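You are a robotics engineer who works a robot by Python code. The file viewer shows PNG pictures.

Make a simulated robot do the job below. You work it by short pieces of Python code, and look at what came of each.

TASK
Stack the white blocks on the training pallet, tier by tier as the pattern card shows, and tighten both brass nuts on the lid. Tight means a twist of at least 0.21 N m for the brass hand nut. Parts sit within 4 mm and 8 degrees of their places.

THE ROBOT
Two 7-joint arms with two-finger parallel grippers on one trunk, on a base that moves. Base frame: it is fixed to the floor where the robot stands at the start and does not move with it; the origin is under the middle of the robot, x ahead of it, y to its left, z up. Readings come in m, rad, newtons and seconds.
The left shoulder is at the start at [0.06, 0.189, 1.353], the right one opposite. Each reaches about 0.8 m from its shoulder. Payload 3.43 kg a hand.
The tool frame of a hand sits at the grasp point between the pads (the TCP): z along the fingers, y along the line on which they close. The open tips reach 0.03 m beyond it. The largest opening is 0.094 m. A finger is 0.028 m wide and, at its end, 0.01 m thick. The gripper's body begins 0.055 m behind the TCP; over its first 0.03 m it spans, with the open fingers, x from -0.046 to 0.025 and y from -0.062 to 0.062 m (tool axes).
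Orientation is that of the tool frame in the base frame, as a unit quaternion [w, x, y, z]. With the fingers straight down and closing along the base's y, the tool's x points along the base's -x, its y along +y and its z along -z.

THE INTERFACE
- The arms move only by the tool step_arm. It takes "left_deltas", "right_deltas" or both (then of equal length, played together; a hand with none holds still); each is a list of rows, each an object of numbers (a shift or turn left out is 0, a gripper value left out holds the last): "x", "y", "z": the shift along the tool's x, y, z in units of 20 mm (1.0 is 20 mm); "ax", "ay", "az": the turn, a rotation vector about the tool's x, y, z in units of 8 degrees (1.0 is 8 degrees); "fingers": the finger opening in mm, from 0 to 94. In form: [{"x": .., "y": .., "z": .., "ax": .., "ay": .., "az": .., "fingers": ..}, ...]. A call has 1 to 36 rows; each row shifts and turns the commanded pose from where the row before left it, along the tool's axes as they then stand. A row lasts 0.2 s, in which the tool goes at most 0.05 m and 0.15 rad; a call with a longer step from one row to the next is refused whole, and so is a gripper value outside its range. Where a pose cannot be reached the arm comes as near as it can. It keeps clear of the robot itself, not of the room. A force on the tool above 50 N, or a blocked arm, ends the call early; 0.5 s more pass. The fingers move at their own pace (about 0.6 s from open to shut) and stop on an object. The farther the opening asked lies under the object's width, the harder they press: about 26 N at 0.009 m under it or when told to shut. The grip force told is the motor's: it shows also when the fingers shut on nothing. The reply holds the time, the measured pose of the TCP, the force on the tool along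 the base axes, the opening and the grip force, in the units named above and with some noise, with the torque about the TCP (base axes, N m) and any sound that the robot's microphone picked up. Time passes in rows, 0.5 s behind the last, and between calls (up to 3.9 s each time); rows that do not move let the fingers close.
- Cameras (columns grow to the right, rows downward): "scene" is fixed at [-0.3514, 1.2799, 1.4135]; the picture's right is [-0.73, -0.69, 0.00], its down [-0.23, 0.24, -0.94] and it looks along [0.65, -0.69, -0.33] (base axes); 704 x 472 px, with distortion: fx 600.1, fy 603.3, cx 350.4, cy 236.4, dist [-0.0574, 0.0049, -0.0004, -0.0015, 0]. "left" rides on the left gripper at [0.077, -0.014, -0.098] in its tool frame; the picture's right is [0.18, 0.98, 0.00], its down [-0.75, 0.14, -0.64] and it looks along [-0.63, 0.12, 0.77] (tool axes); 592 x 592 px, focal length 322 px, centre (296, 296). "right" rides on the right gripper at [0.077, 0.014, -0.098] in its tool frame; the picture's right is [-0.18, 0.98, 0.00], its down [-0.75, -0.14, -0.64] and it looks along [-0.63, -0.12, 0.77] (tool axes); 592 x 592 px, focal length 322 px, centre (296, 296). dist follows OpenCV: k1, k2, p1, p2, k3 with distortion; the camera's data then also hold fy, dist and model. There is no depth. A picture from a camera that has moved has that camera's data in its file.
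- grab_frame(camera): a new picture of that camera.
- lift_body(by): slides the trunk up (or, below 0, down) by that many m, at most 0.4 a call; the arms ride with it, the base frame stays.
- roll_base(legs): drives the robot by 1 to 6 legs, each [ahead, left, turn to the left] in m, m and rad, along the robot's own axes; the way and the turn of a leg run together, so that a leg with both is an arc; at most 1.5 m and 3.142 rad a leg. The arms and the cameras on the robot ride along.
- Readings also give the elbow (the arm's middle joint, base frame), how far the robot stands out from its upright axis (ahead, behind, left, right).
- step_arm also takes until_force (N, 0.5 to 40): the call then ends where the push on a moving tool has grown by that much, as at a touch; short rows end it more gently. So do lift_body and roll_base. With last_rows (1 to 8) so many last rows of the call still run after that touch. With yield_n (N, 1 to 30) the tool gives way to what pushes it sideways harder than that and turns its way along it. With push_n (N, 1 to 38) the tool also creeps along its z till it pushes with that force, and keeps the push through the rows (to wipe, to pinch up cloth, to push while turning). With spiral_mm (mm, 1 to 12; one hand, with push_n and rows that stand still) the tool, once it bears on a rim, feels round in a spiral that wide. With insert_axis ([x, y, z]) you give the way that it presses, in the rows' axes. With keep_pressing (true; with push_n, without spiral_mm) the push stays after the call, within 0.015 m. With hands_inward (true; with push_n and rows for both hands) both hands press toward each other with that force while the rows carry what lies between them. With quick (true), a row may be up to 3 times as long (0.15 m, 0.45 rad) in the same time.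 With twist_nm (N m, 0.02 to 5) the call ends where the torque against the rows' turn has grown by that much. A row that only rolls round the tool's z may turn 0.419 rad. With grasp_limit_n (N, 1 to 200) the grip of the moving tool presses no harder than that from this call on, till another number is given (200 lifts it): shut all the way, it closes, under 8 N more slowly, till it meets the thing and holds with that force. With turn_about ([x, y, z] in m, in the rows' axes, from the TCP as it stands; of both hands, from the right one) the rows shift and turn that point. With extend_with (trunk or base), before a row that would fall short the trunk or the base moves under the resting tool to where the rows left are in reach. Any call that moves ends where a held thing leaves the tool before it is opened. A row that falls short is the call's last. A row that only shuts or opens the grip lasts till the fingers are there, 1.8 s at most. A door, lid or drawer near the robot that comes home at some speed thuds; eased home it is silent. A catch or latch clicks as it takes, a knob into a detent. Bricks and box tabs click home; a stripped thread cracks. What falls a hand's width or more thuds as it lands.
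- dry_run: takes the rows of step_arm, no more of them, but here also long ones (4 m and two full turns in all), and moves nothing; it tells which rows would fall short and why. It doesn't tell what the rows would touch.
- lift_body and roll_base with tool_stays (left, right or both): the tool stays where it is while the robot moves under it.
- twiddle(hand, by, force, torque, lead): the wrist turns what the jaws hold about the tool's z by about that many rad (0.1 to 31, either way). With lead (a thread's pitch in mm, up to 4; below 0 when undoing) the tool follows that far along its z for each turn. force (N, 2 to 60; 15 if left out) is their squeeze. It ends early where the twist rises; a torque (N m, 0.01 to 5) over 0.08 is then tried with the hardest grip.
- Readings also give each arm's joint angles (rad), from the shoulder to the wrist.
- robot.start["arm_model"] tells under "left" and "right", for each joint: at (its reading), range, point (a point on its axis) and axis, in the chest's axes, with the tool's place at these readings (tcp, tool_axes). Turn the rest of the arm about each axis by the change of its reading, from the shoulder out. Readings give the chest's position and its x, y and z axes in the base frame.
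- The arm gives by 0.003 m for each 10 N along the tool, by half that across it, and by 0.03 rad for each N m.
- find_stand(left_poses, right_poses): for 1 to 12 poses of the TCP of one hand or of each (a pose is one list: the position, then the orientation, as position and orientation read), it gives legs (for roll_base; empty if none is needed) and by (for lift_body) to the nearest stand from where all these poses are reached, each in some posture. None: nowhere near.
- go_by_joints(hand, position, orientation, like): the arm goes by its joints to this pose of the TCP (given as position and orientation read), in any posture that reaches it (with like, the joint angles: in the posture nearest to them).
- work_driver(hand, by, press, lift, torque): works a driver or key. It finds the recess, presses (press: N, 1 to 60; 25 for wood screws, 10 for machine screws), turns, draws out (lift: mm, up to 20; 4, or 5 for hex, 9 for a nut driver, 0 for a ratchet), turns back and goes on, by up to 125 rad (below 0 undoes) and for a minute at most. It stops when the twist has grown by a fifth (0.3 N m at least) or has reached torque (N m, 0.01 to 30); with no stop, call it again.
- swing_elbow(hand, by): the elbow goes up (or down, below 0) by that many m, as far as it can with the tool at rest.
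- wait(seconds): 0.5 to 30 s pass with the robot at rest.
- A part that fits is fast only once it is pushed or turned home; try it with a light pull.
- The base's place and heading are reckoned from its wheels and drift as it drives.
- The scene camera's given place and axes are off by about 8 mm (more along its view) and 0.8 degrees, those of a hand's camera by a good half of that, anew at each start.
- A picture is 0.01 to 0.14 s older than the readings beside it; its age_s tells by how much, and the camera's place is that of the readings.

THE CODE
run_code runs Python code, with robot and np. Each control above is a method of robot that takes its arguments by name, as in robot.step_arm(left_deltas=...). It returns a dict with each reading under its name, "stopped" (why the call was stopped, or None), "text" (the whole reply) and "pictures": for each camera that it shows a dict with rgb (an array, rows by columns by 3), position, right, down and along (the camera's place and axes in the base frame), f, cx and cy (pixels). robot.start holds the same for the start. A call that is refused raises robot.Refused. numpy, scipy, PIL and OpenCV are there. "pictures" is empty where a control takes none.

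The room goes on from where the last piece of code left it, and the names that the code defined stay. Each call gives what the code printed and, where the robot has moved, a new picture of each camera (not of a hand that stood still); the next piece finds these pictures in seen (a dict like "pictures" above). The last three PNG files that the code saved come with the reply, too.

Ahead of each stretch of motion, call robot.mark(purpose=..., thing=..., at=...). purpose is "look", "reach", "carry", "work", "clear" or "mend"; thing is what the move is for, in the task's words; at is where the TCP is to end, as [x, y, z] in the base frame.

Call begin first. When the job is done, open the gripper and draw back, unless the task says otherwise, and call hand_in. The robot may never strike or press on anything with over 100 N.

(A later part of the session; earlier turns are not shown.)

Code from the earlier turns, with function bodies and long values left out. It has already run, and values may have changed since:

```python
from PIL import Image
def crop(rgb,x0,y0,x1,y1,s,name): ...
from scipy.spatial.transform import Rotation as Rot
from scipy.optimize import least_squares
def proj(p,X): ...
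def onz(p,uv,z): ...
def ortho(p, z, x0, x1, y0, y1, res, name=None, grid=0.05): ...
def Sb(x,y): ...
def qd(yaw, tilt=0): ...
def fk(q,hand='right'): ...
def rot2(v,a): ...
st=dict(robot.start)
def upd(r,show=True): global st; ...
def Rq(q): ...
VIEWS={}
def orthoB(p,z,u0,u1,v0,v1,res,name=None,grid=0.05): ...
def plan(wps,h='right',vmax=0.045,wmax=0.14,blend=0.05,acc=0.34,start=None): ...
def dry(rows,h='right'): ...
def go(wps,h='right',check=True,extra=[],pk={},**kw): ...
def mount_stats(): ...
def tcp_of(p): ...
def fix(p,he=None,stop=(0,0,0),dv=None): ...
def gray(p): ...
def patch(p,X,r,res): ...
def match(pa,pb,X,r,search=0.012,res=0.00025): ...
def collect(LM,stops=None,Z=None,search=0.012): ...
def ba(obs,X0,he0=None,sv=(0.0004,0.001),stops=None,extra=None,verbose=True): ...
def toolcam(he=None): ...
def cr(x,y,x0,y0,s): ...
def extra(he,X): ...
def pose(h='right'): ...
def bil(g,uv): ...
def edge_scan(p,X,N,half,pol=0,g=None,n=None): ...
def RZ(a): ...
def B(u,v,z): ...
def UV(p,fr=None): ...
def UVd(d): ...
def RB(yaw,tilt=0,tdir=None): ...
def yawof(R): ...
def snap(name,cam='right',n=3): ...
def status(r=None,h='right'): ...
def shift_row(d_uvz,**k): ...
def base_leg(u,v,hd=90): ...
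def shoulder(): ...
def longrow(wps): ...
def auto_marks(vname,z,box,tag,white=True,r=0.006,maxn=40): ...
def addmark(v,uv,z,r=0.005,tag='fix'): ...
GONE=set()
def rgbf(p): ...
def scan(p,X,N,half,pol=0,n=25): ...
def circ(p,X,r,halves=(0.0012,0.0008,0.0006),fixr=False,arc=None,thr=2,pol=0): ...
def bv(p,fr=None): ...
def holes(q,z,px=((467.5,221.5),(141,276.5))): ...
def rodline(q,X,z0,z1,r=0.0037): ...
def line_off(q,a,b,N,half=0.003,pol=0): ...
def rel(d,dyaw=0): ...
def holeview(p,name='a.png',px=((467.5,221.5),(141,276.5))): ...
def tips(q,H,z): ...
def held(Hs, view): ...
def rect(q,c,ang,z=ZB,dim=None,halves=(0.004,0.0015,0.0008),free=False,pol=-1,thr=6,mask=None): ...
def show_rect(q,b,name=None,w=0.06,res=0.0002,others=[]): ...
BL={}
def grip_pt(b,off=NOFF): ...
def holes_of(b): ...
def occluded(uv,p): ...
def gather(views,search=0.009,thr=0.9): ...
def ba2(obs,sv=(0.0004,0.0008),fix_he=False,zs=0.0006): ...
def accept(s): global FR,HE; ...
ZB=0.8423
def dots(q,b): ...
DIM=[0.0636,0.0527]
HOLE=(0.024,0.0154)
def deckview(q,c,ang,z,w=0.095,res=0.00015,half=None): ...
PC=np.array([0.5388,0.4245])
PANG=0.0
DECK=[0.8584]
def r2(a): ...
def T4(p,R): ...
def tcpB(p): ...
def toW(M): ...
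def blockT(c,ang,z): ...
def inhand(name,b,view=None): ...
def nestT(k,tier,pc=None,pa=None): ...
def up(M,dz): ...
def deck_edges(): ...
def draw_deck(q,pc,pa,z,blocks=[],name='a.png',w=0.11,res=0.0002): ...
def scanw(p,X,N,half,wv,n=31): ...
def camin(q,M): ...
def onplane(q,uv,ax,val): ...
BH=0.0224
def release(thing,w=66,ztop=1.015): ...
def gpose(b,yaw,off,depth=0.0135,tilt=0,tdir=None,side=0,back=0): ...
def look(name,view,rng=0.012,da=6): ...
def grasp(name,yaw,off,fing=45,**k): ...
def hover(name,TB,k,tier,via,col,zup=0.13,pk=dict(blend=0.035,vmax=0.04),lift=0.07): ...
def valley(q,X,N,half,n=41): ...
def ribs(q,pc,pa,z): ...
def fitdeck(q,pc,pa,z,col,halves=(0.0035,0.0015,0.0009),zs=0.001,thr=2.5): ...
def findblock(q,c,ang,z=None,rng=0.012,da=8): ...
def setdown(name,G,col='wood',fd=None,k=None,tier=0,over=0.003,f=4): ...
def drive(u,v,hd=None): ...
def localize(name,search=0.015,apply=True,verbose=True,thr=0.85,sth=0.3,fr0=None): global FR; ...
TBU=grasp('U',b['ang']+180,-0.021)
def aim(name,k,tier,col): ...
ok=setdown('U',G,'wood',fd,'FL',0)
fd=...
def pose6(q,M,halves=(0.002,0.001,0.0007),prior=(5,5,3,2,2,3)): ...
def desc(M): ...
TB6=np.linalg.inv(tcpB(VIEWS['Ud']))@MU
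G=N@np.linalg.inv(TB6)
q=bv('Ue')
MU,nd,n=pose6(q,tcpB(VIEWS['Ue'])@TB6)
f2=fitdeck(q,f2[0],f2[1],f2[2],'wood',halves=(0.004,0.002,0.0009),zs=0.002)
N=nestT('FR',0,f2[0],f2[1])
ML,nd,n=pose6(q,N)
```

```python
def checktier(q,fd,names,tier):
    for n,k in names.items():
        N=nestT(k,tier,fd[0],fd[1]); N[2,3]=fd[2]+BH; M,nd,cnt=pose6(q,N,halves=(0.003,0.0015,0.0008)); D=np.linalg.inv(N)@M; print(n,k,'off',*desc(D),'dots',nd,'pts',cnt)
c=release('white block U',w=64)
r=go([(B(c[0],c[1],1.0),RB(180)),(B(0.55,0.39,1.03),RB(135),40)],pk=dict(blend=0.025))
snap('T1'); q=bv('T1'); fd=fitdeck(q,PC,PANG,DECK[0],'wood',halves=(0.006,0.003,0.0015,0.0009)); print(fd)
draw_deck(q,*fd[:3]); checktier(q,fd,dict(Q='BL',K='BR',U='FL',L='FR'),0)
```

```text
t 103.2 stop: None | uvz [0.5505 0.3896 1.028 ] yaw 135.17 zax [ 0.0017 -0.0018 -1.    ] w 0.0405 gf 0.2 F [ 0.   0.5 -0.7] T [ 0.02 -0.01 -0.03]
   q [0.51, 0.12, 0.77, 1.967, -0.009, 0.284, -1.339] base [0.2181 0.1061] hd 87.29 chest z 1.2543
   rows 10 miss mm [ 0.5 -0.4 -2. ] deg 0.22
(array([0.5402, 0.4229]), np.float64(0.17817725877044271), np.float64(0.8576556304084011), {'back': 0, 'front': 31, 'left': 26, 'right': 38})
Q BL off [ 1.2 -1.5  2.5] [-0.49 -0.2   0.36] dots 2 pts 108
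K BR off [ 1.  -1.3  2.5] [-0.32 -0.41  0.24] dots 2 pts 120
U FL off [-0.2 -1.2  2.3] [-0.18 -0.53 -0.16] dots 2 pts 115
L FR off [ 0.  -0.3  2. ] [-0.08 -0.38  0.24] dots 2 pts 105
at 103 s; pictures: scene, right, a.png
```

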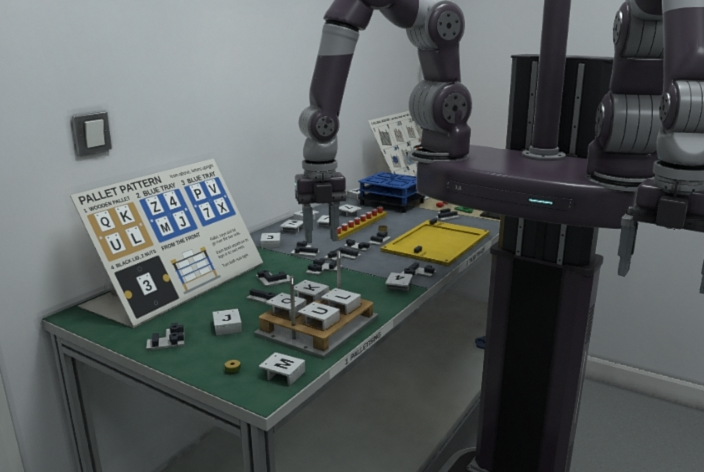

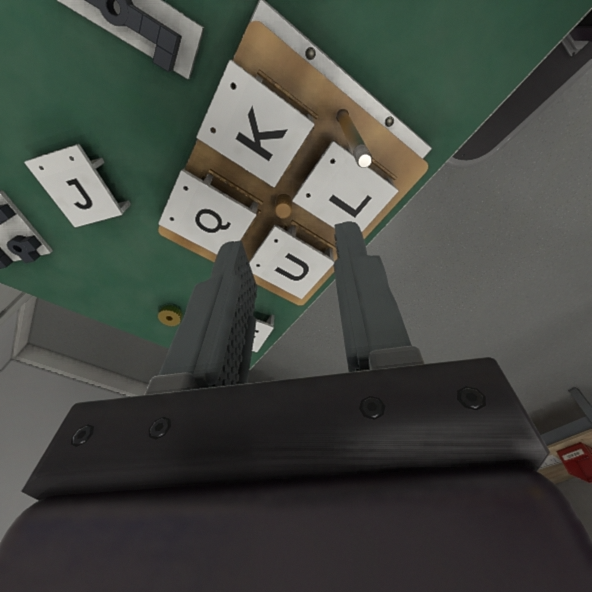

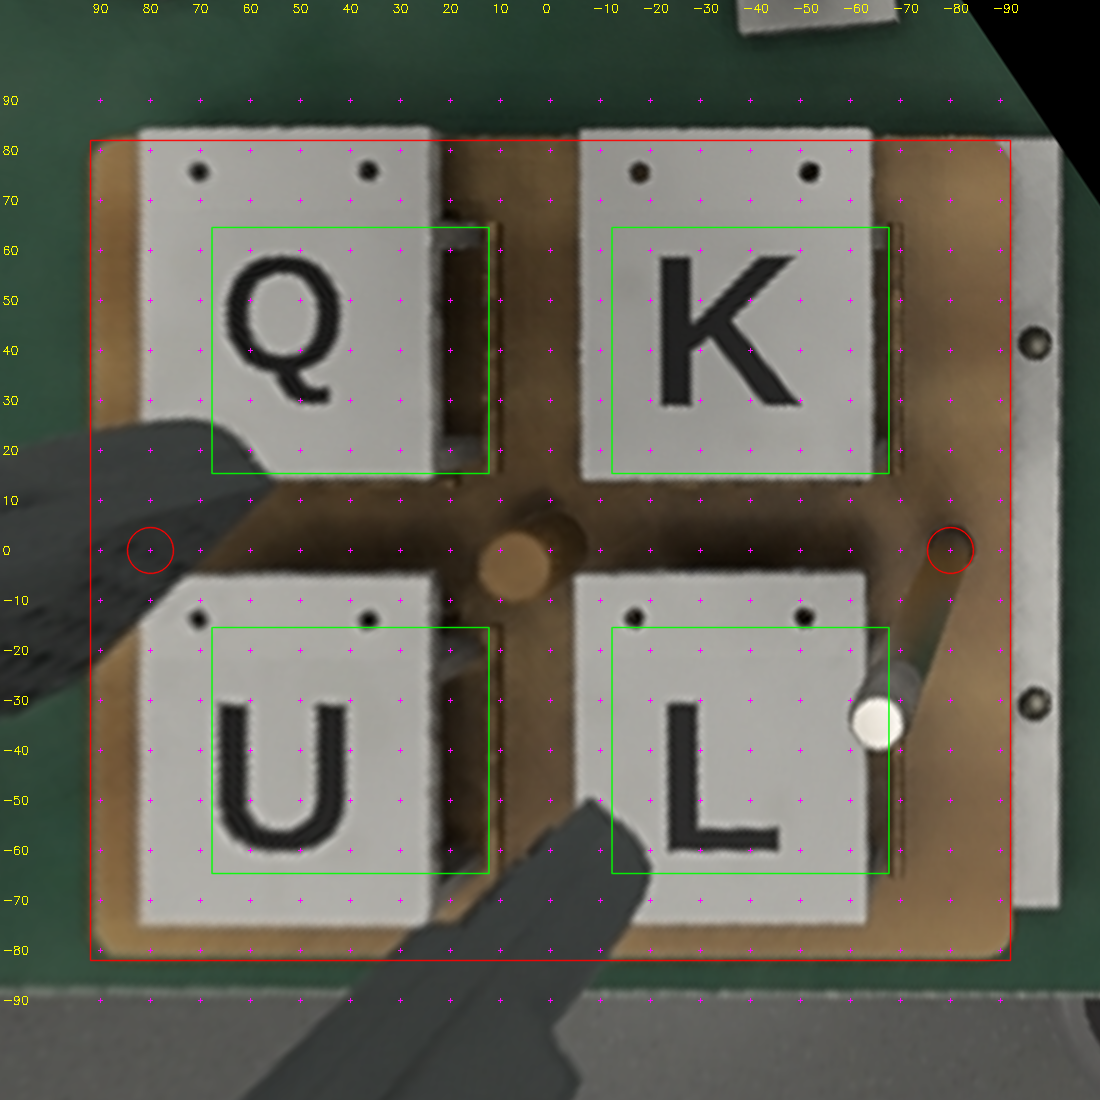

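```python
for uv in [(112,6)]: pass
addmark('T1',(168,317),0.831,0.008,'nut1'); addmark('T1',(81,194),ZB,0.015,'J')
for uv in [(310,53),(390,121)]: addmark('T1',uv,0.8265,0.005)
for uv in [(451,221),(477,153),(517,68)]: addmark('K1',uv,0.8507,0.007)
addmark('K1',(152,205),0.8311,0.006); addmark('K1',(174,220),0.8311,0.006); addmark('K1',(72,180),0.8311,0.012)
GONE|={'Q','K','L','U'}
SC=np.array([0.8526,-0.456])
robot.mark(purpose='reach',thing='blue tray',at=list(B(*SC,0.943)))
r=drive(0.213,-0.28,88)
snap('A3'); localize('A3')
if not r['stopped']:
    r=go([(B(0.74,-0.25,1.03),RB(110)),(B(SC[0],SC[1]-0.005,1.0),RB(90))],pk=dict(blend=0.1))
    snap('S2'); q=bv('S2'); fd=fitdeck(q,SC,-90,0.907,'blue',halves=(0.008,0.004,0.0015,0.0009),zs=0.003); print(fd); draw_deck(q,*fd[:3])
```

```text
t 105.8 stop: None | uvz [0.5392 0.013  1.0278] yaw 136.10 zax [ 0.0037 -0.0009 -1.    ] w 0.0405 gf 0.0 F [ 0.5 -0.7 -0.2] T [0.   0.01 0.02]
   q [0.508, 0.12, 0.773, 1.969, -0.007, 0.278, -1.34] base [ 0.2064 -0.2755] hd 88.15 chest z 1.2541
loc A3 n 23 / 26 rms mm 1.23 dth 0.34 shift mm [ 0.2 -2.5] span [0.27 0.58]
t 109.7 stop: None | uvz [ 0.8548 -0.4638  0.9982] yaw 89.85 zax [-0.0014  0.005  -1.    ] w 0.0405 gf 0.0 F [-0.  -0.5 -0.6] T [0.01 0.02 0.01]
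   q [2.019, 0.948, 0.342, 1.002, 0.005, 0.852, -2.063] base [ 0.2036 -0.2705] hd 87.81 chest z 1.2541
   rows 15 miss mm [ 2.2 -2.8 -1.8] deg 0.33
(array([ 0.8536, -0.4586]), np.float64(-90.31329402760392), np.float64(0.9073282033212754), {'back': 37, 'front': 0, 'left': 29, 'right': 37})
at 110 s; pictures: scene, right, left, a.png
```

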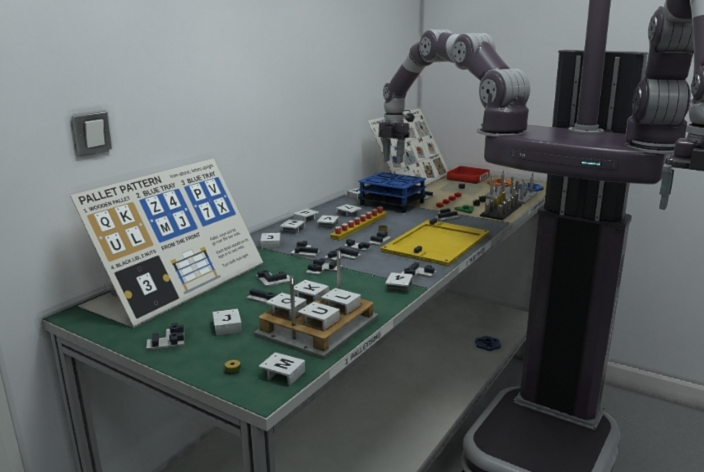

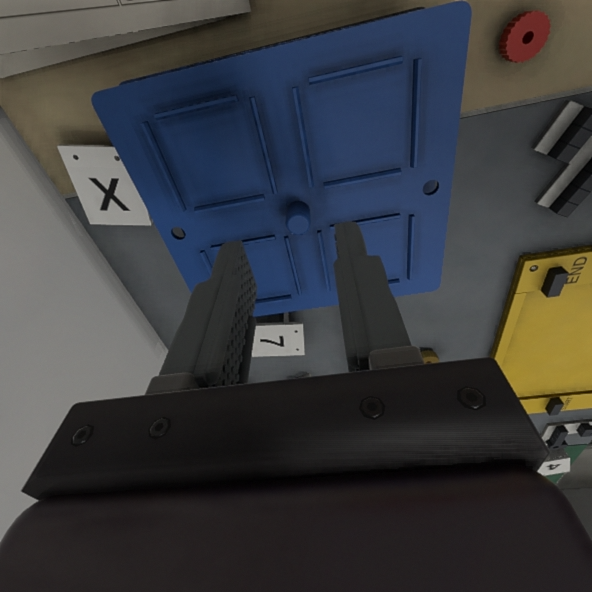

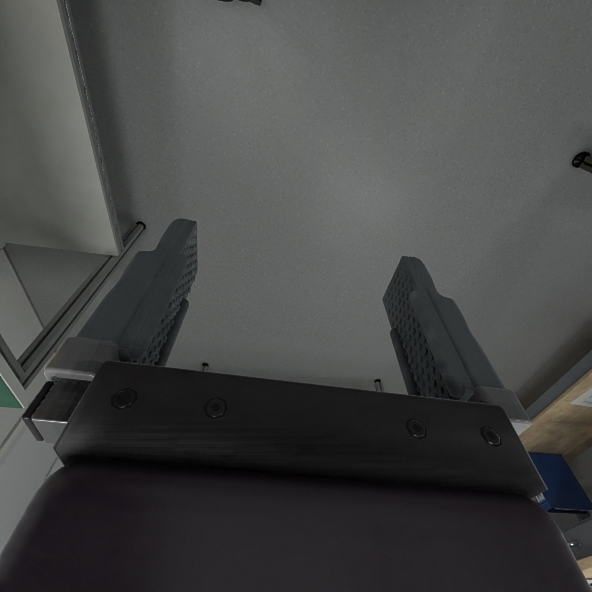

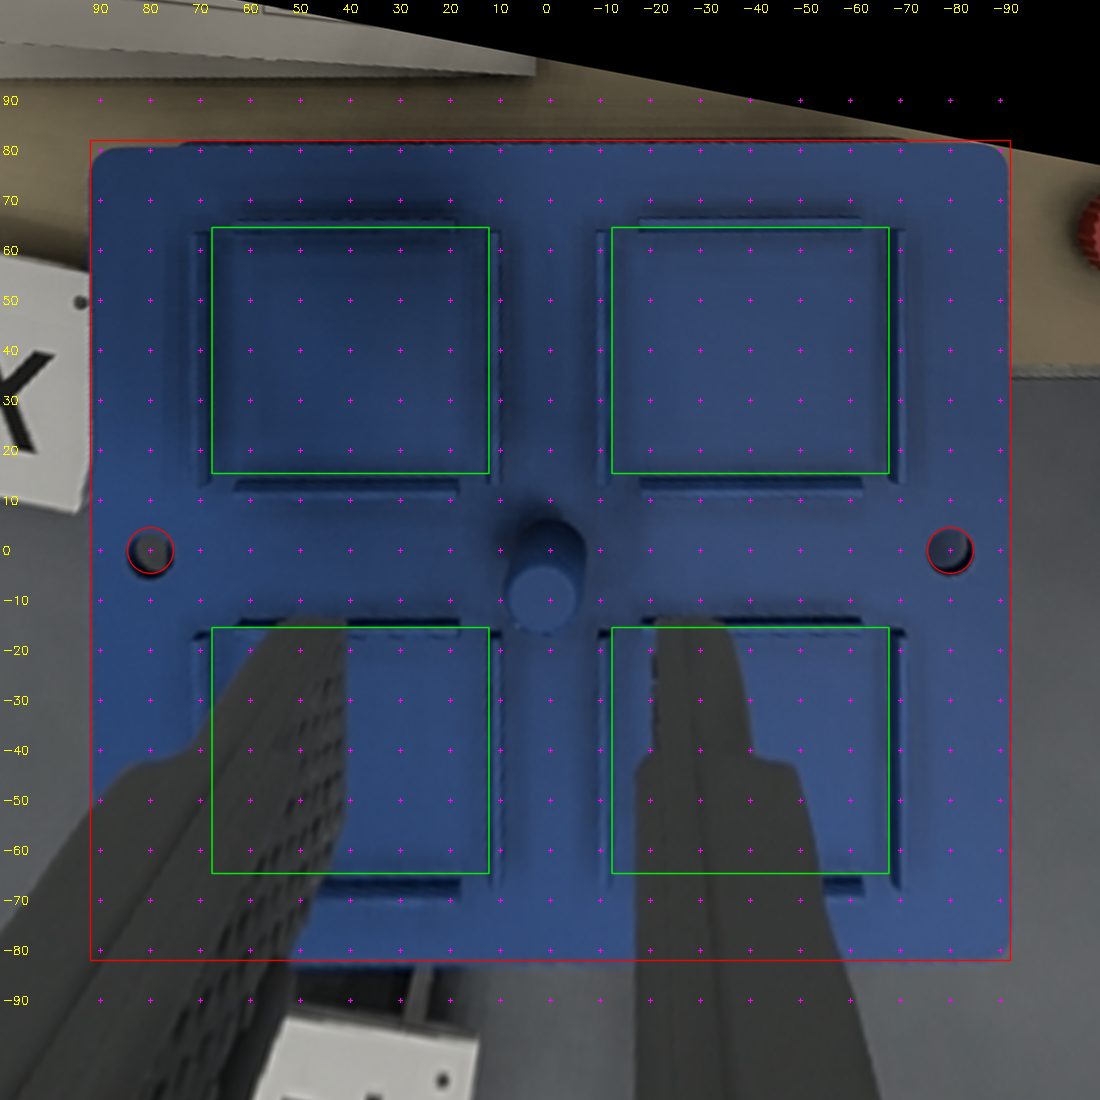

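```python
def tray_pose(q,c,a,z):
    px=[proj(q,np.r_[c+r2(a)@[0,s*0.08],z])[0] for s in (1,-1)]
    Hh,i=holes(q,z,px); c=(Hh[0]+Hh[1])/2; a=np.degrees(np.arctan2(*(Hh[0]-Hh[1])[[1,0]]))-90
    return c,a,Hh,[(round(x[1]*1000,2),round(x[2],2),x[3]) for x in i]
c,a,Hh,i=tray_pose(q,fd[0]+[0,0.001],90,fd[2]); print(c,a,i)
BL['X']=findblock(q,BL['X']['c'],-102); print(BL['X'])
BL['7']=findblock(q,BL['7']['c'],172); print(BL['7'])
a=(a+180)%360-180
r=go([(B(c[0],c[1],c[2]+0.062),RB(a)),(B(c[0],c[1],c[2]+0.0365),RB(a))],pk=dict(vmax=0.02,blend=0.012),extra=[{},{'fingers':24},{'fingers':0},{}],grasp_limit_n=200)
snap('T2g'); q=bv('T2g'); c2,a2,Hh,i=tray_pose(q,c[:2],a,c[2]); print(c2,a2,i,held(Hh,'T2g'))
```

```text
[ 0.8537 -0.4578  0.9072] 89.95651980653517 [(np.float64(4.61), 0.05, 60), (np.float64(4.62), 0.06, 60)]
{'c': array([ 1.006, -0.476]), 'ang': np.float64(-102.35740812451782), 'dim': array([0.0636, 0.0527]), 'n': array([14, 22, 22,  5]), 'err': 0.11097987084826194, 'z': 0.8423, 'score': 77, 'dots': 2}
{'c': array([ 0.9152, -0.2741]), 'ang': np.float64(171.81150481435103), 'dim': array([0.0636, 0.0527]), 'n': array([22, 18,  3, 18]), 'err': 0.20063450553395973, 'z': 0.8423, 'score': 78, 'dots': 2}
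t 112.2 stop: None | uvz [ 0.8513 -0.4581  0.9449] yaw 90.02 zax [ 0.0009  0.0006 -1.    ] w 0.0143 gf 26.5 F [-0.7  0.1 -0.5] T [-0.08 -0.03  0.02]
   q [2.011, 1.052, 0.367, 0.958, -0.002, 0.761, -2.049] base [ 0.2036 -0.2705] hd 87.81 chest z 1.2542
    ['right_mean force: [0.25, 0.1, -0.07]']
   rows 9 miss mm [-2.4 -0.3  1.2] deg 0.09
[ 0.8523 -0.4576  0.9068] -269.2526378192034 [(np.float64(4.39), 0.03, 30), (np.float64(4.73), 0.05, 58)] [array([0.0005, 0.079 , 0.0381]), array([-0.0015, -0.081 ,  0.0382])]
at 112 s; pictures: scene, right
```

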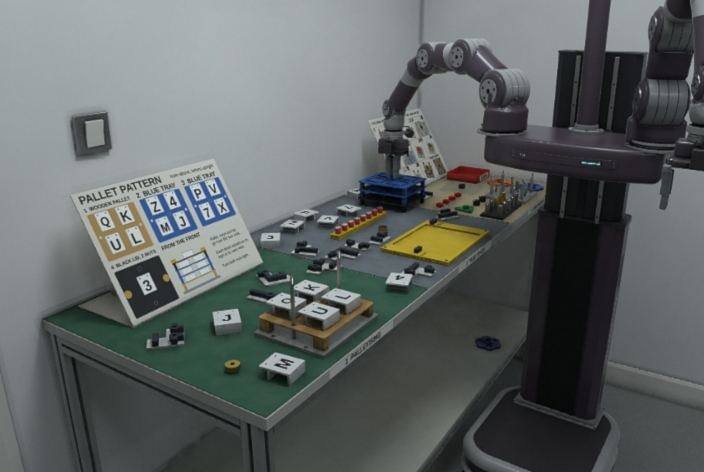

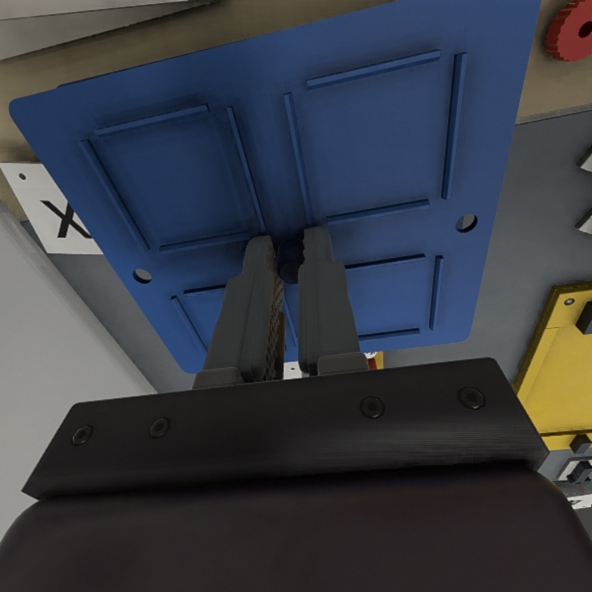

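```python
def carry_tray(thing,zend,base=(0.215,-0.09),zlift=1.0):
    p,R=pose(); c=UV(p); b=st['robot x, y, heading']; bb=UV([b[0],b[1],0])
    robot.mark(purpose='carry',thing=thing,at=list(B(PC[0],PC[1],zend)))
    pre=np.array([PC[0],PC[1]-0.048])-(np.array(base)-bb[:2])
    r=go([(B(c[0]-0.002,c[1],zlift),R),(B(0.73,-0.10,1.02),RB(yawof(R)/2)),(B(pre[0],pre[1],1.025),RB(0))],pk=dict(vmax=0.04,wmax=0.10,blend=0.08,acc=0.2))
    if r is None or r['stopped']: return None
    return drive(*base)
r=carry_tray('blue tray',0.925)
snap('T2a'); localize('T2a')
crop(VIEWS['T2a']['rgb'],432,120,592,300,5,'a.png')
```

```text
t 117.5 stop: None | uvz [0.5272 0.1941 1.0213] yaw -0.07 zax [ 0.0057 -0.0082 -1.    ] w 0.0143 gf 25.9 F [ 0.3 -0.7 -2.3] T [-0.03 -0.    0.01]
   q [0.26, 0.588, 0.532, 1.384, -0.01, 0.641, 1.279] base [ 0.2036 -0.2705] hd 87.81 chest z 1.2534
   rows 24 miss mm [-0.2 -1.9 -3.7] deg 0.58
t 119.7 stop: None | uvz [0.5391 0.3806 1.0223] yaw -0.04 zax [-0.0017 -0.0061 -1.    ] w 0.0143 gf 25.9 F [ 0.4  0.3 -2.4] T [-0.01  0.01 -0.01]
   q [0.264, 0.59, 0.529, 1.382, 0.002, 0.646, 1.265] base [ 0.2167 -0.0883] hd 87.75 chest z 1.2533
loc T2a n 10 / 16 rms mm 0.71 dth -0.06 shift mm [ 1.  -3.2] span [0.25 0.14]
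at 120 s; pictures: scene, right, left, a.png
```

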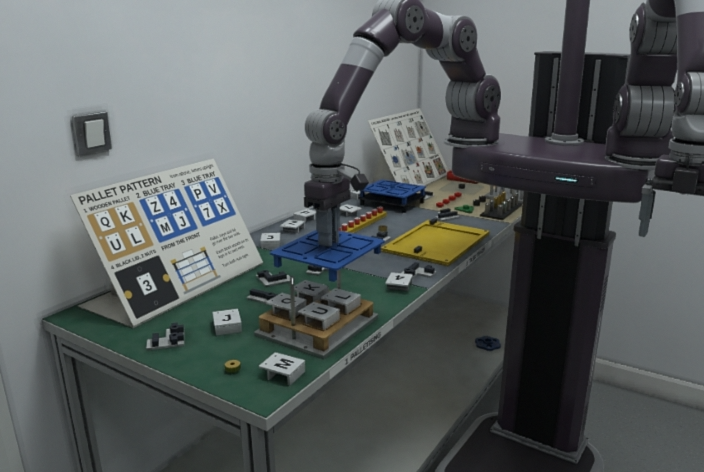

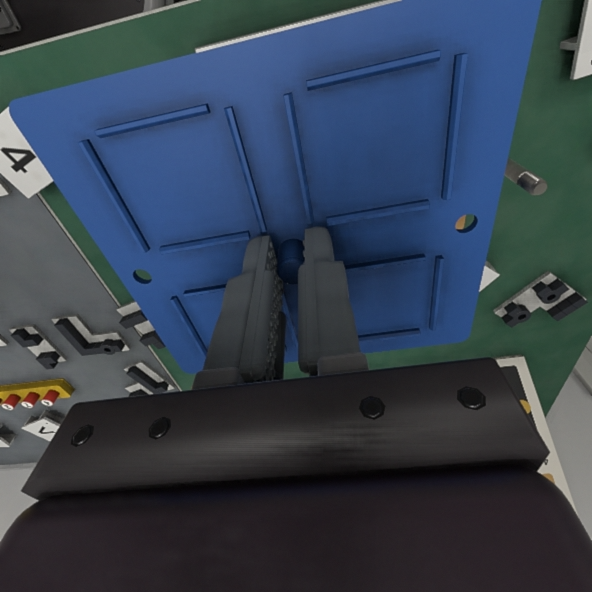

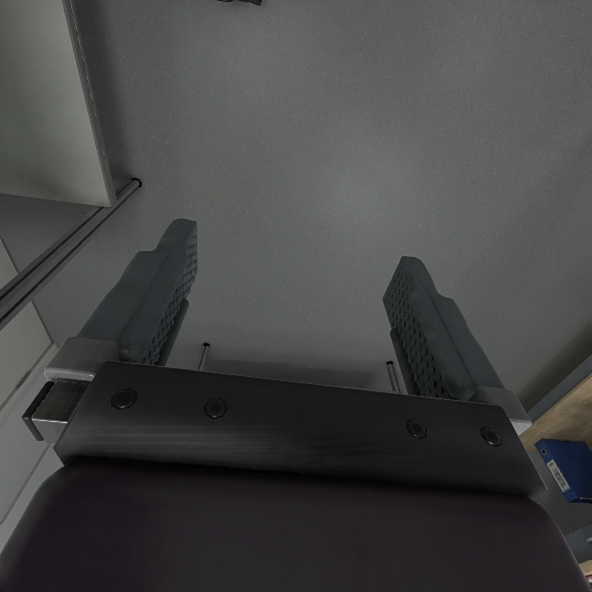

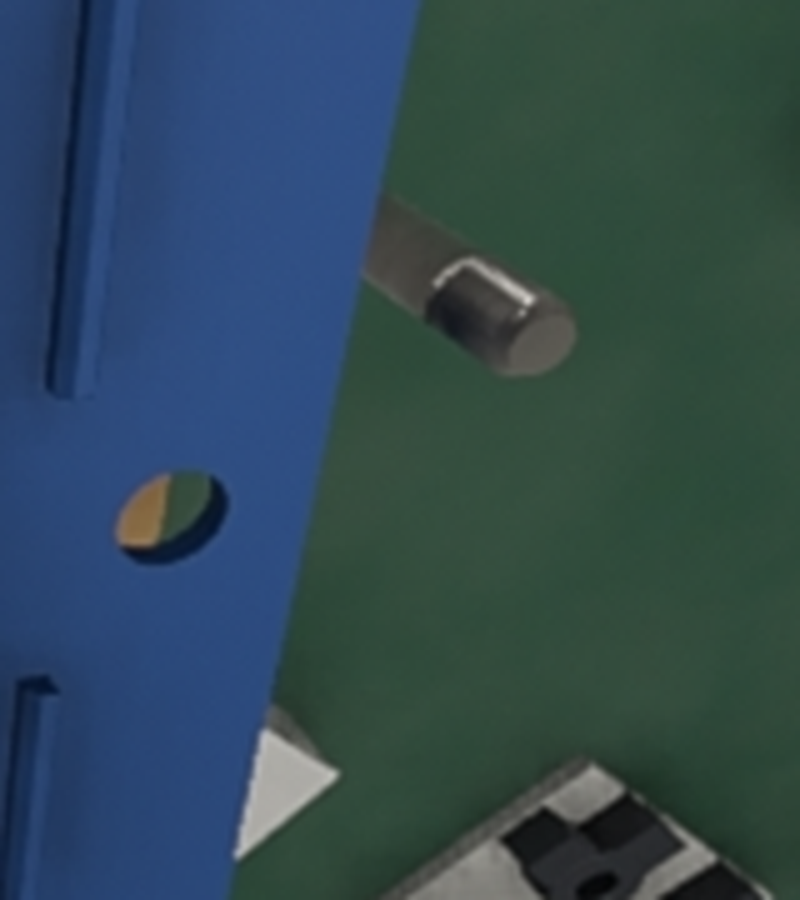

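```python
ZT=0.961
def rod_aim(view,px_holes,px_rod,gap=0.0058):
    q=bv(view); z=UV(pose()[0])[2]-0.0375
    Hh,i=holes(q,z,px_holes); print('holes',Hh,[(round(x[1]*1000,2),round(x[2],2),x[3]) for x in i])
    t=circ(q,onz(q,px_rod,ZT),0.00305,halves=(0.001,0.0006,0.0005),fixr=True); print('rod',t)
    e=line_off(q,[0.4273,0.18,0.82],[0.4273,0.33,0.82],[1,0,0],half=0.005,pol=1); ea=np.degrees(-(e[1][0]-e[0][0])/0.15); print('bench edge',e,ea)
    ha=np.degrees(np.arctan2(*(Hh[0]-Hh[1])[[1,0]]))-90
    ra=0.5*ea+0.08; goal=t[0][:2]-r2(ra)@[0,0.08]; c=(Hh[0]+Hh[1])/2
    d=np.r_[goal-c[:2],ZT+gap-c[2]]; print('shift',d,'turn',ra-ha); return d,ra-ha,[proj(q,h)[0] for h in Hh]
d,da,pxh=rod_aim('T2a',((466.5,223),(142,276.5)),cr(542,345,432,120,5))
def through(view,pxh):
    q=bv(view); Hh,i=holes(q,UV(pose()[0])[2]-0.0375,pxh); holeview(VIEWS[view],px=pxh); print(Hh,[(round(x[1]*1000,2),round(x[2],2),x[3]) for x in i])
    for dz in [0.004,0.005,0.006,0.007,0.008]:
        t=tips(q,Hh,Hh[0][2]-dz); print(dz,[((a[0]-h)[:2]*1000).round(2) for a,h in zip(t,Hh)],[(round(a[2],2),a[3]) for a in t])
    return Hh
r=go([rel(d,da)],pk=dict(vmax=0.02),extra=[{}])
snap('T2b'); Hh=through('T2b',pxh)
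```

```text
holes [array([0.5381, 0.463 , 0.9854]), array([0.5389, 0.303 , 0.9854])] [(np.float64(4.7), 0.03, 59), (np.float64(4.65), 0.04, 60)]
rod (array([0.54  , 0.5074, 0.961 ]), 0.00305, 0.036350686429559145, 57)
bench edge (array([0.4273, 0.18  , 0.82  ]), array([0.4274, 0.33  , 0.82  ]), np.float64(0.013419356899192499)) -0.025382040266601735
shift [ 0.0016  0.0443 -0.0186] turn -0.22249771636037552
t 122.0 stop: None | uvz [0.5409 0.4257 1.0044] yaw -0.02 zax [-0.0023 -0.007  -1.    ] w 0.0143 gf 26.1 F [-0.2 -1.  -1.2] T [ 0.02 -0.    0.  ]
   q [0.243, 0.773, 0.45, 1.19, 0.002, 0.733, 1.286] base [ 0.2158 -0.0858] hd 87.81 chest z 1.2533
   rows 6 miss mm [ 1.6 -2.3  0.7] deg 0.20
[array([0.5413, 0.505 , 0.9676]), array([0.542 , 0.345 , 0.9676])] [(np.float64(4.64), 0.04, 60), (np.float64(4.66), 0.05, 60)]
0.004 [array([0.5, 0. ]), array([ 0.  , -0.52])] [(9, 3), (0.01, 8)]
0.005 [array([0.5, 0. ]), array([ 0.59, -1.29])] [(9, 2), (0.0, 7)]
0.006 [array([0.5, 0. ]), array([0.5, 0. ])] [(9, 4), (9, 0)]
0.007 [array([-1.38,  1.18]), array([0.5, 0. ])] [(0.04, 40), (9, 0)]
0.008 [array([-0.8 ,  1.63]), array([0.5, 0. ])] [(0.04, 40), (9, 0)]
at 122 s; pictures: scene, right, a.png
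```

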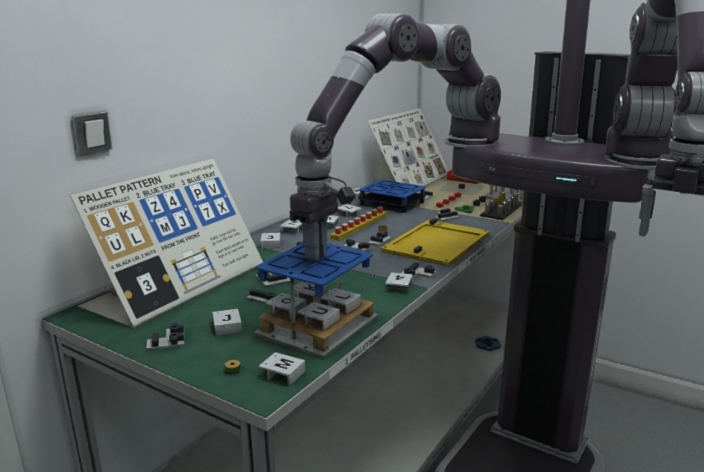

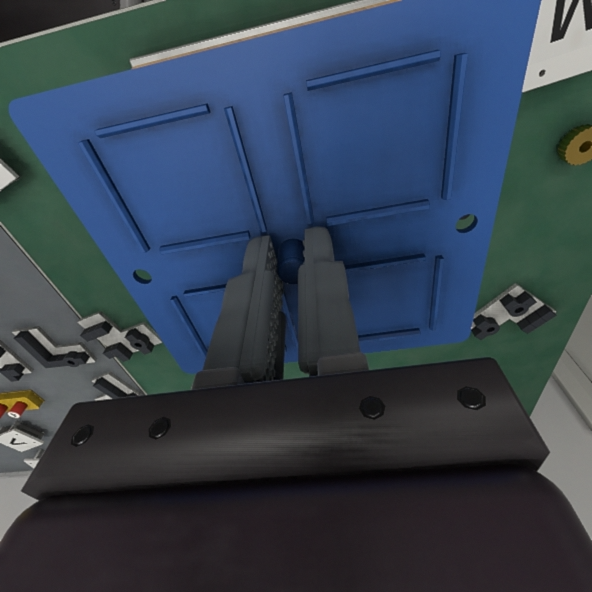

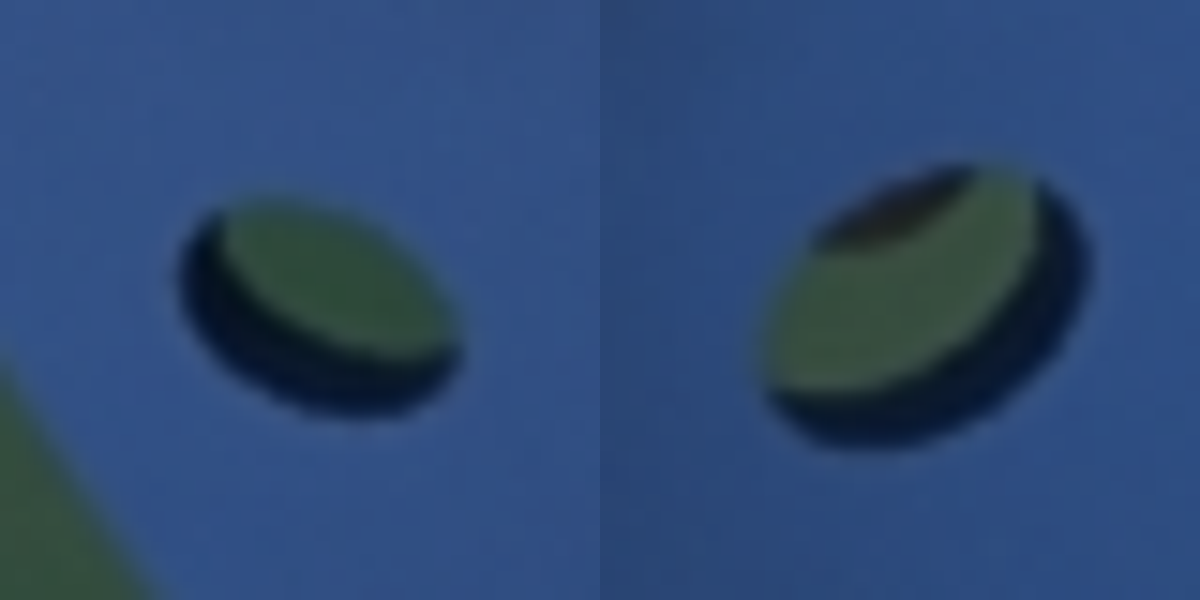

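```python
def resect(view,ref,pts,z):
    """camera of view, in the frame of the reference view, from tracked background points"""
    qr=bv(ref); q=bv(view); X=[];U=[]
    for uv,zz in zip(pts,z):
        P=onz(qr,uv,zz); Y,sc=match(qr,q,P,0.007,0.009,res=0.0003)
        if Y is not None and sc>0.9: X.append(P);U.append(proj(q,Y)[0])
    X=np.array(X);U=np.array(U)
    def cam(y):
        o=dict(q); Rm=Rot.from_rotvec(y[3:]); o['position']=q['position']+y[:3]
        for k in ['right','down','along']: o[k]=Rm.apply(q[k])
        return o
    f=least_squares(lambda y:np.r_[(proj(cam(y),X)-U).ravel()/0.15,y[:3]/0.004,y[3:]/0.006],np.zeros(6),loss='cauchy',f_scale=2,x_scale=1e-3)
    print('resect n',len(X),'med px %.2f'%(np.median(abs(f.fun[:-6]))*0.15),'dpos',(f.x[:3]*1000).round(1),'drot',np.degrees(f.x[3:]).round(2),'sd',(np.sqrt(np.diag(np.linalg.inv(f.jac.T@f.jac)))[:3]*1000).round(2))
    return cam(f.x)
P10=[((540,73),ZB),((566,20),ZB),((584,146),0.831),((485,325),0.8368),((517,301),0.8368),((517,284),0.8245),((555,312),0.8245),((532,325),0.8368),((472,318),0.8245),((127,64),0.8265),((14,177),ZB),((3,172),ZB),
((78,321),0.8245),((140,344),0.8368),((160,347),0.8245),((74,361),0.8368),((15,335),0.8245),((92,365),0.8245),((12,374),0.8368),((19,445),ZB),((15,417),0.8507),((91,383),0.8245),((100,331),0.8368),((117,353),0.8368),((30,335),0.8368)]
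q10=bv('R10'); H10,_=holes(q10,0.966); T10=[t[0] for t in tips(q10,H10,H10[0][2]-0.0057)]; print('tips in R10',T10, 'holes',H10)
def rods_from_R10(view,pxh):
    q=resect(view,'R10',[p[0] for p in P10],[p[1] for p in P10]); Hh,_=holes(q,q['position'][2]-0.134,pxh)
    off=[(t-h)*1000 for t,h in zip(T10,Hh)]; print('tip - hole mm',off)
    print('seen',[((a[0]-h)[:2]*1000).round(2) for a,h in zip(tips(q,[np.r_[t[:2]-[0.0005,0],h[2]] for t,h in zip(T10,Hh)],T10[0][2]),Hh)])
    return off
off=rods_from_R10('T2b',pxh)
```

```text
tips in R10 [array([0.5381, 0.5043, 0.9614]), array([0.5384, 0.3444, 0.9614])] holes [array([0.5384, 0.5044, 0.9671]), array([0.5389, 0.3444, 0.9671])]
resect n 23 med px 0.08 dpos [-1.3 -2.3  0.4] drot [0.1  0.05 0.22] sd [0.16 0.17 0.12]
tip - hole mm [array([-1.6213,  0.9801, -6.4111]), array([-2.4428,  1.0479, -6.4111])]
seen [array([-1.74,  0.93]), array([-2.44,  1.05])]
at 122 s; pictures: none, as the robot has not moved
```

```python
def insert(off,zend):
    p,R=pose(); c=UV(p); m=(off[0]+off[1])[:2]/2000; da=-np.degrees((off[0][0]-off[1][0])/160); Rn=RZ(np.radians(da))*R
    return go([(B(c[0]+m[0],c[1]+m[1],c[2]),Rn),(B(c[0]+m[0],c[1]+m[1],c[2]-0.0015),Rn),(B(c[0]+m[0],c[1]+m[1],zend-0.004),Rn)],pk=dict(vmax=0.005,wmax=0.004,acc=0.34,blend=0.001),until_force=10,extra=[{}])
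r=insert(off,0.9245)
snap('T2c'); holeview(VIEWS['T2c'],px=pxh)
```

```text
t 126.9 stop: stopped in row 22 (right hand): the force on the tool changed by as much as was asked; the commanded pose now lies on the row's line, as far along as the tool got | uvz [0.5392 0.4281 0.9249] yaw -0.47 zax [-0.0022 -0.0068 -1.    ] w 0.0143 gf 26.2 F [-0.2  0.8  0.3] T [ 0.17 -0.05  0.01]
   q [0.236, 0.97, 0.468, 1.08, 0.003, 0.628, 1.3] base [ 0.2158 -0.0857] hd 87.81 chest z 1.2533
    ["stopped in row 22 (right hand): the force on the tool changed by as much as was asked; the commanded pose now lies on the row's line, as far along as the tool got"]
   rows 22 miss mm [0.3 1.4 4.4] deg 0.16
at 127 s; pictures: scene, right, a.png
```

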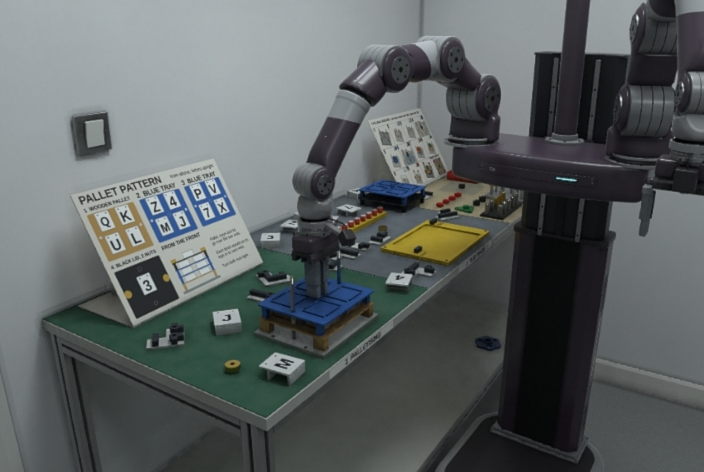

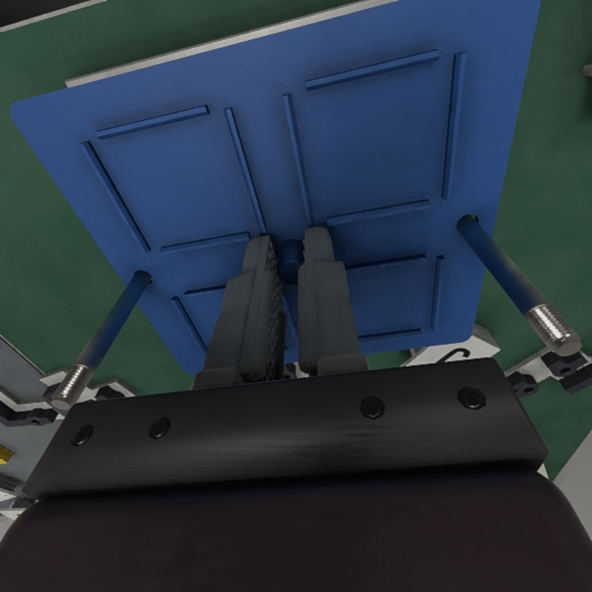

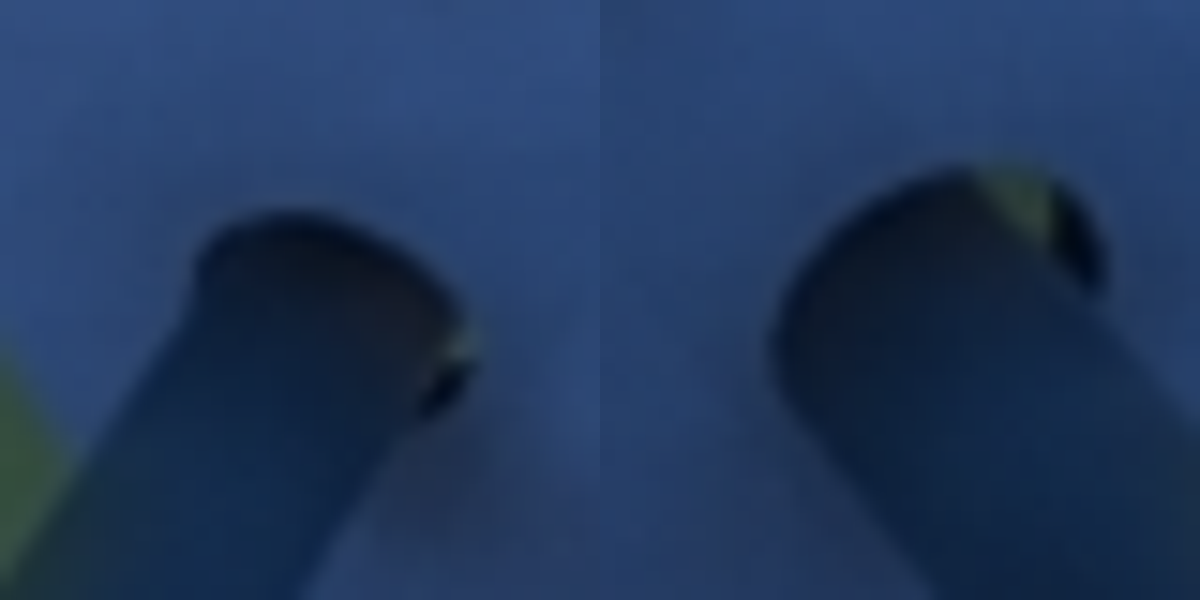

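```python
DECK.append(0.8585+0.029)
BL['Z']=findblock(bv('R3'),(0.968,-0.04),103); print(BL['Z'], shoulder())
for tilt in [0,2,4,6]:
    P,R=gpose(BL['Z'],BL['Z']['ang'],0.004,tilt=tilt,tdir=0); P1,_=gpose(BL['Z'],BL['Z']['ang'],0.004,tilt=tilt,tdir=0,back=0.06)
    print(tilt,dry(longrow([(B(0.54,0.42,1.02),RB(0)),(B(0.8,0.1,1.0),RB(60)),(P1,R),(P,R)]))[:150])
a=ortho(bv('S2'),ZB,0.85,1.08,-0.35,0.0,0.0005,None,0.02); b=ortho(bv('T2b'),ZB,0.85,1.08,-0.35,0.0,0.0005,None,0.02); c=ortho(bv('R7'),ZB,0.85,1.08,-0.35,0.0,0.0005,None,0.02);d=ortho(bv('R8'),ZB,0.85,1.08,-0.35,0.0,0.0005,None,0.02)
Image.fromarray(np.vstack([np.hstack([a,b]),np.hstack([c,d])])).save('a.png')
```

```text
{'c': array([ 0.9705, -0.0389]), 'ang': np.float64(103.10058318170523), 'dim': array([0.0636, 0.0527]), 'n': array([ 0,  3, 22, 20]), 'err': 0.25309517989315017, 'z': 0.8423, 'score': 88, 'dots': 2} [ 0.4085 -0.0337  1.2532]
0 every row is in reach
2 every row is in reach
4 every row is in reach
6 every row is in reach
at 127 s; pictures: scene, a.png
```

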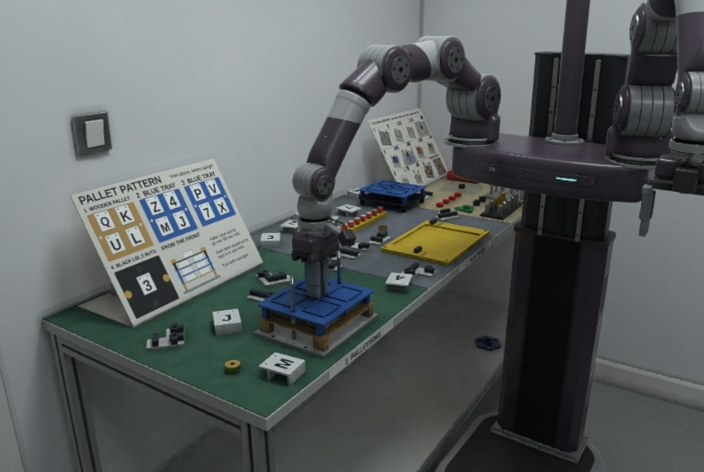

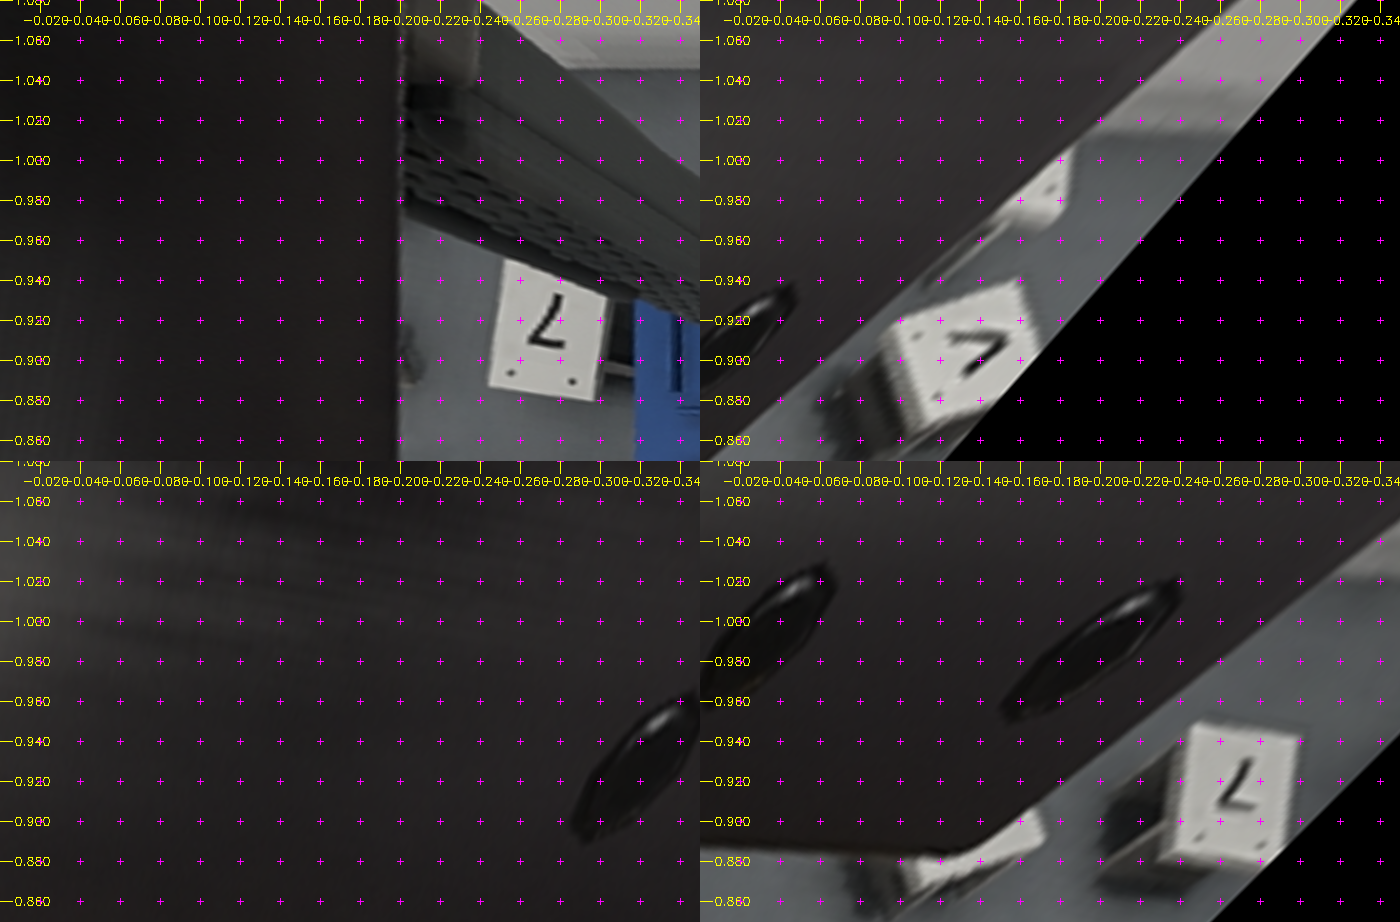

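```python
c=release('blue tray',w=40)
kz=dict(tilt=2,tdir=0)
P,RZ_=gpose(BL['Z'],BL['Z']['ang'],0.004,back=0.06,**kz)
robot.mark(purpose='reach',thing='white block Z',at=list(gpose(BL['Z'],BL['Z']['ang'],0.004,**kz)[0]))
r=go([(B(c[0],c[1],1.025),RB(0),66),(B(0.70,0.22,1.02),RB(45),66),(B(0.90,0.0,0.975),RB(95,2,0),66),(P,RZ_,66)],pk=dict(blend=0.04))
look('Z','Z1');
```

```text
t 132.2 stop: None | uvz [ 0.964  -0.0354  0.9179] yaw 103.22 zax [ 0.0359  0.0036 -0.9993] w 0.0659 gf 0.0 F [ 0.1 -0.  -0.1] T [ 0.01 -0.01  0.02]
   q [1.536, 1.332, 0.211, 0.684, 0.003, 0.876, -1.81] base [ 0.2158 -0.0858] hd 87.81 chest z 1.2534
   rows 19 miss mm [-2.8 -0.4 -0.9] deg 0.24
Z moved mm [-2.1  2.5] {'c': array([ 0.9684, -0.0363]), 'ang': np.float64(102.92849867838494), 'dim': array([0.0636, 0.0527]), 'n': array([22, 22, 21, 22]), 'err': 0.19341868192835257, 'z': 0.8423, 'score': 88, 'dots': 2}
at 132 s; pictures: scene, right, a.png
```

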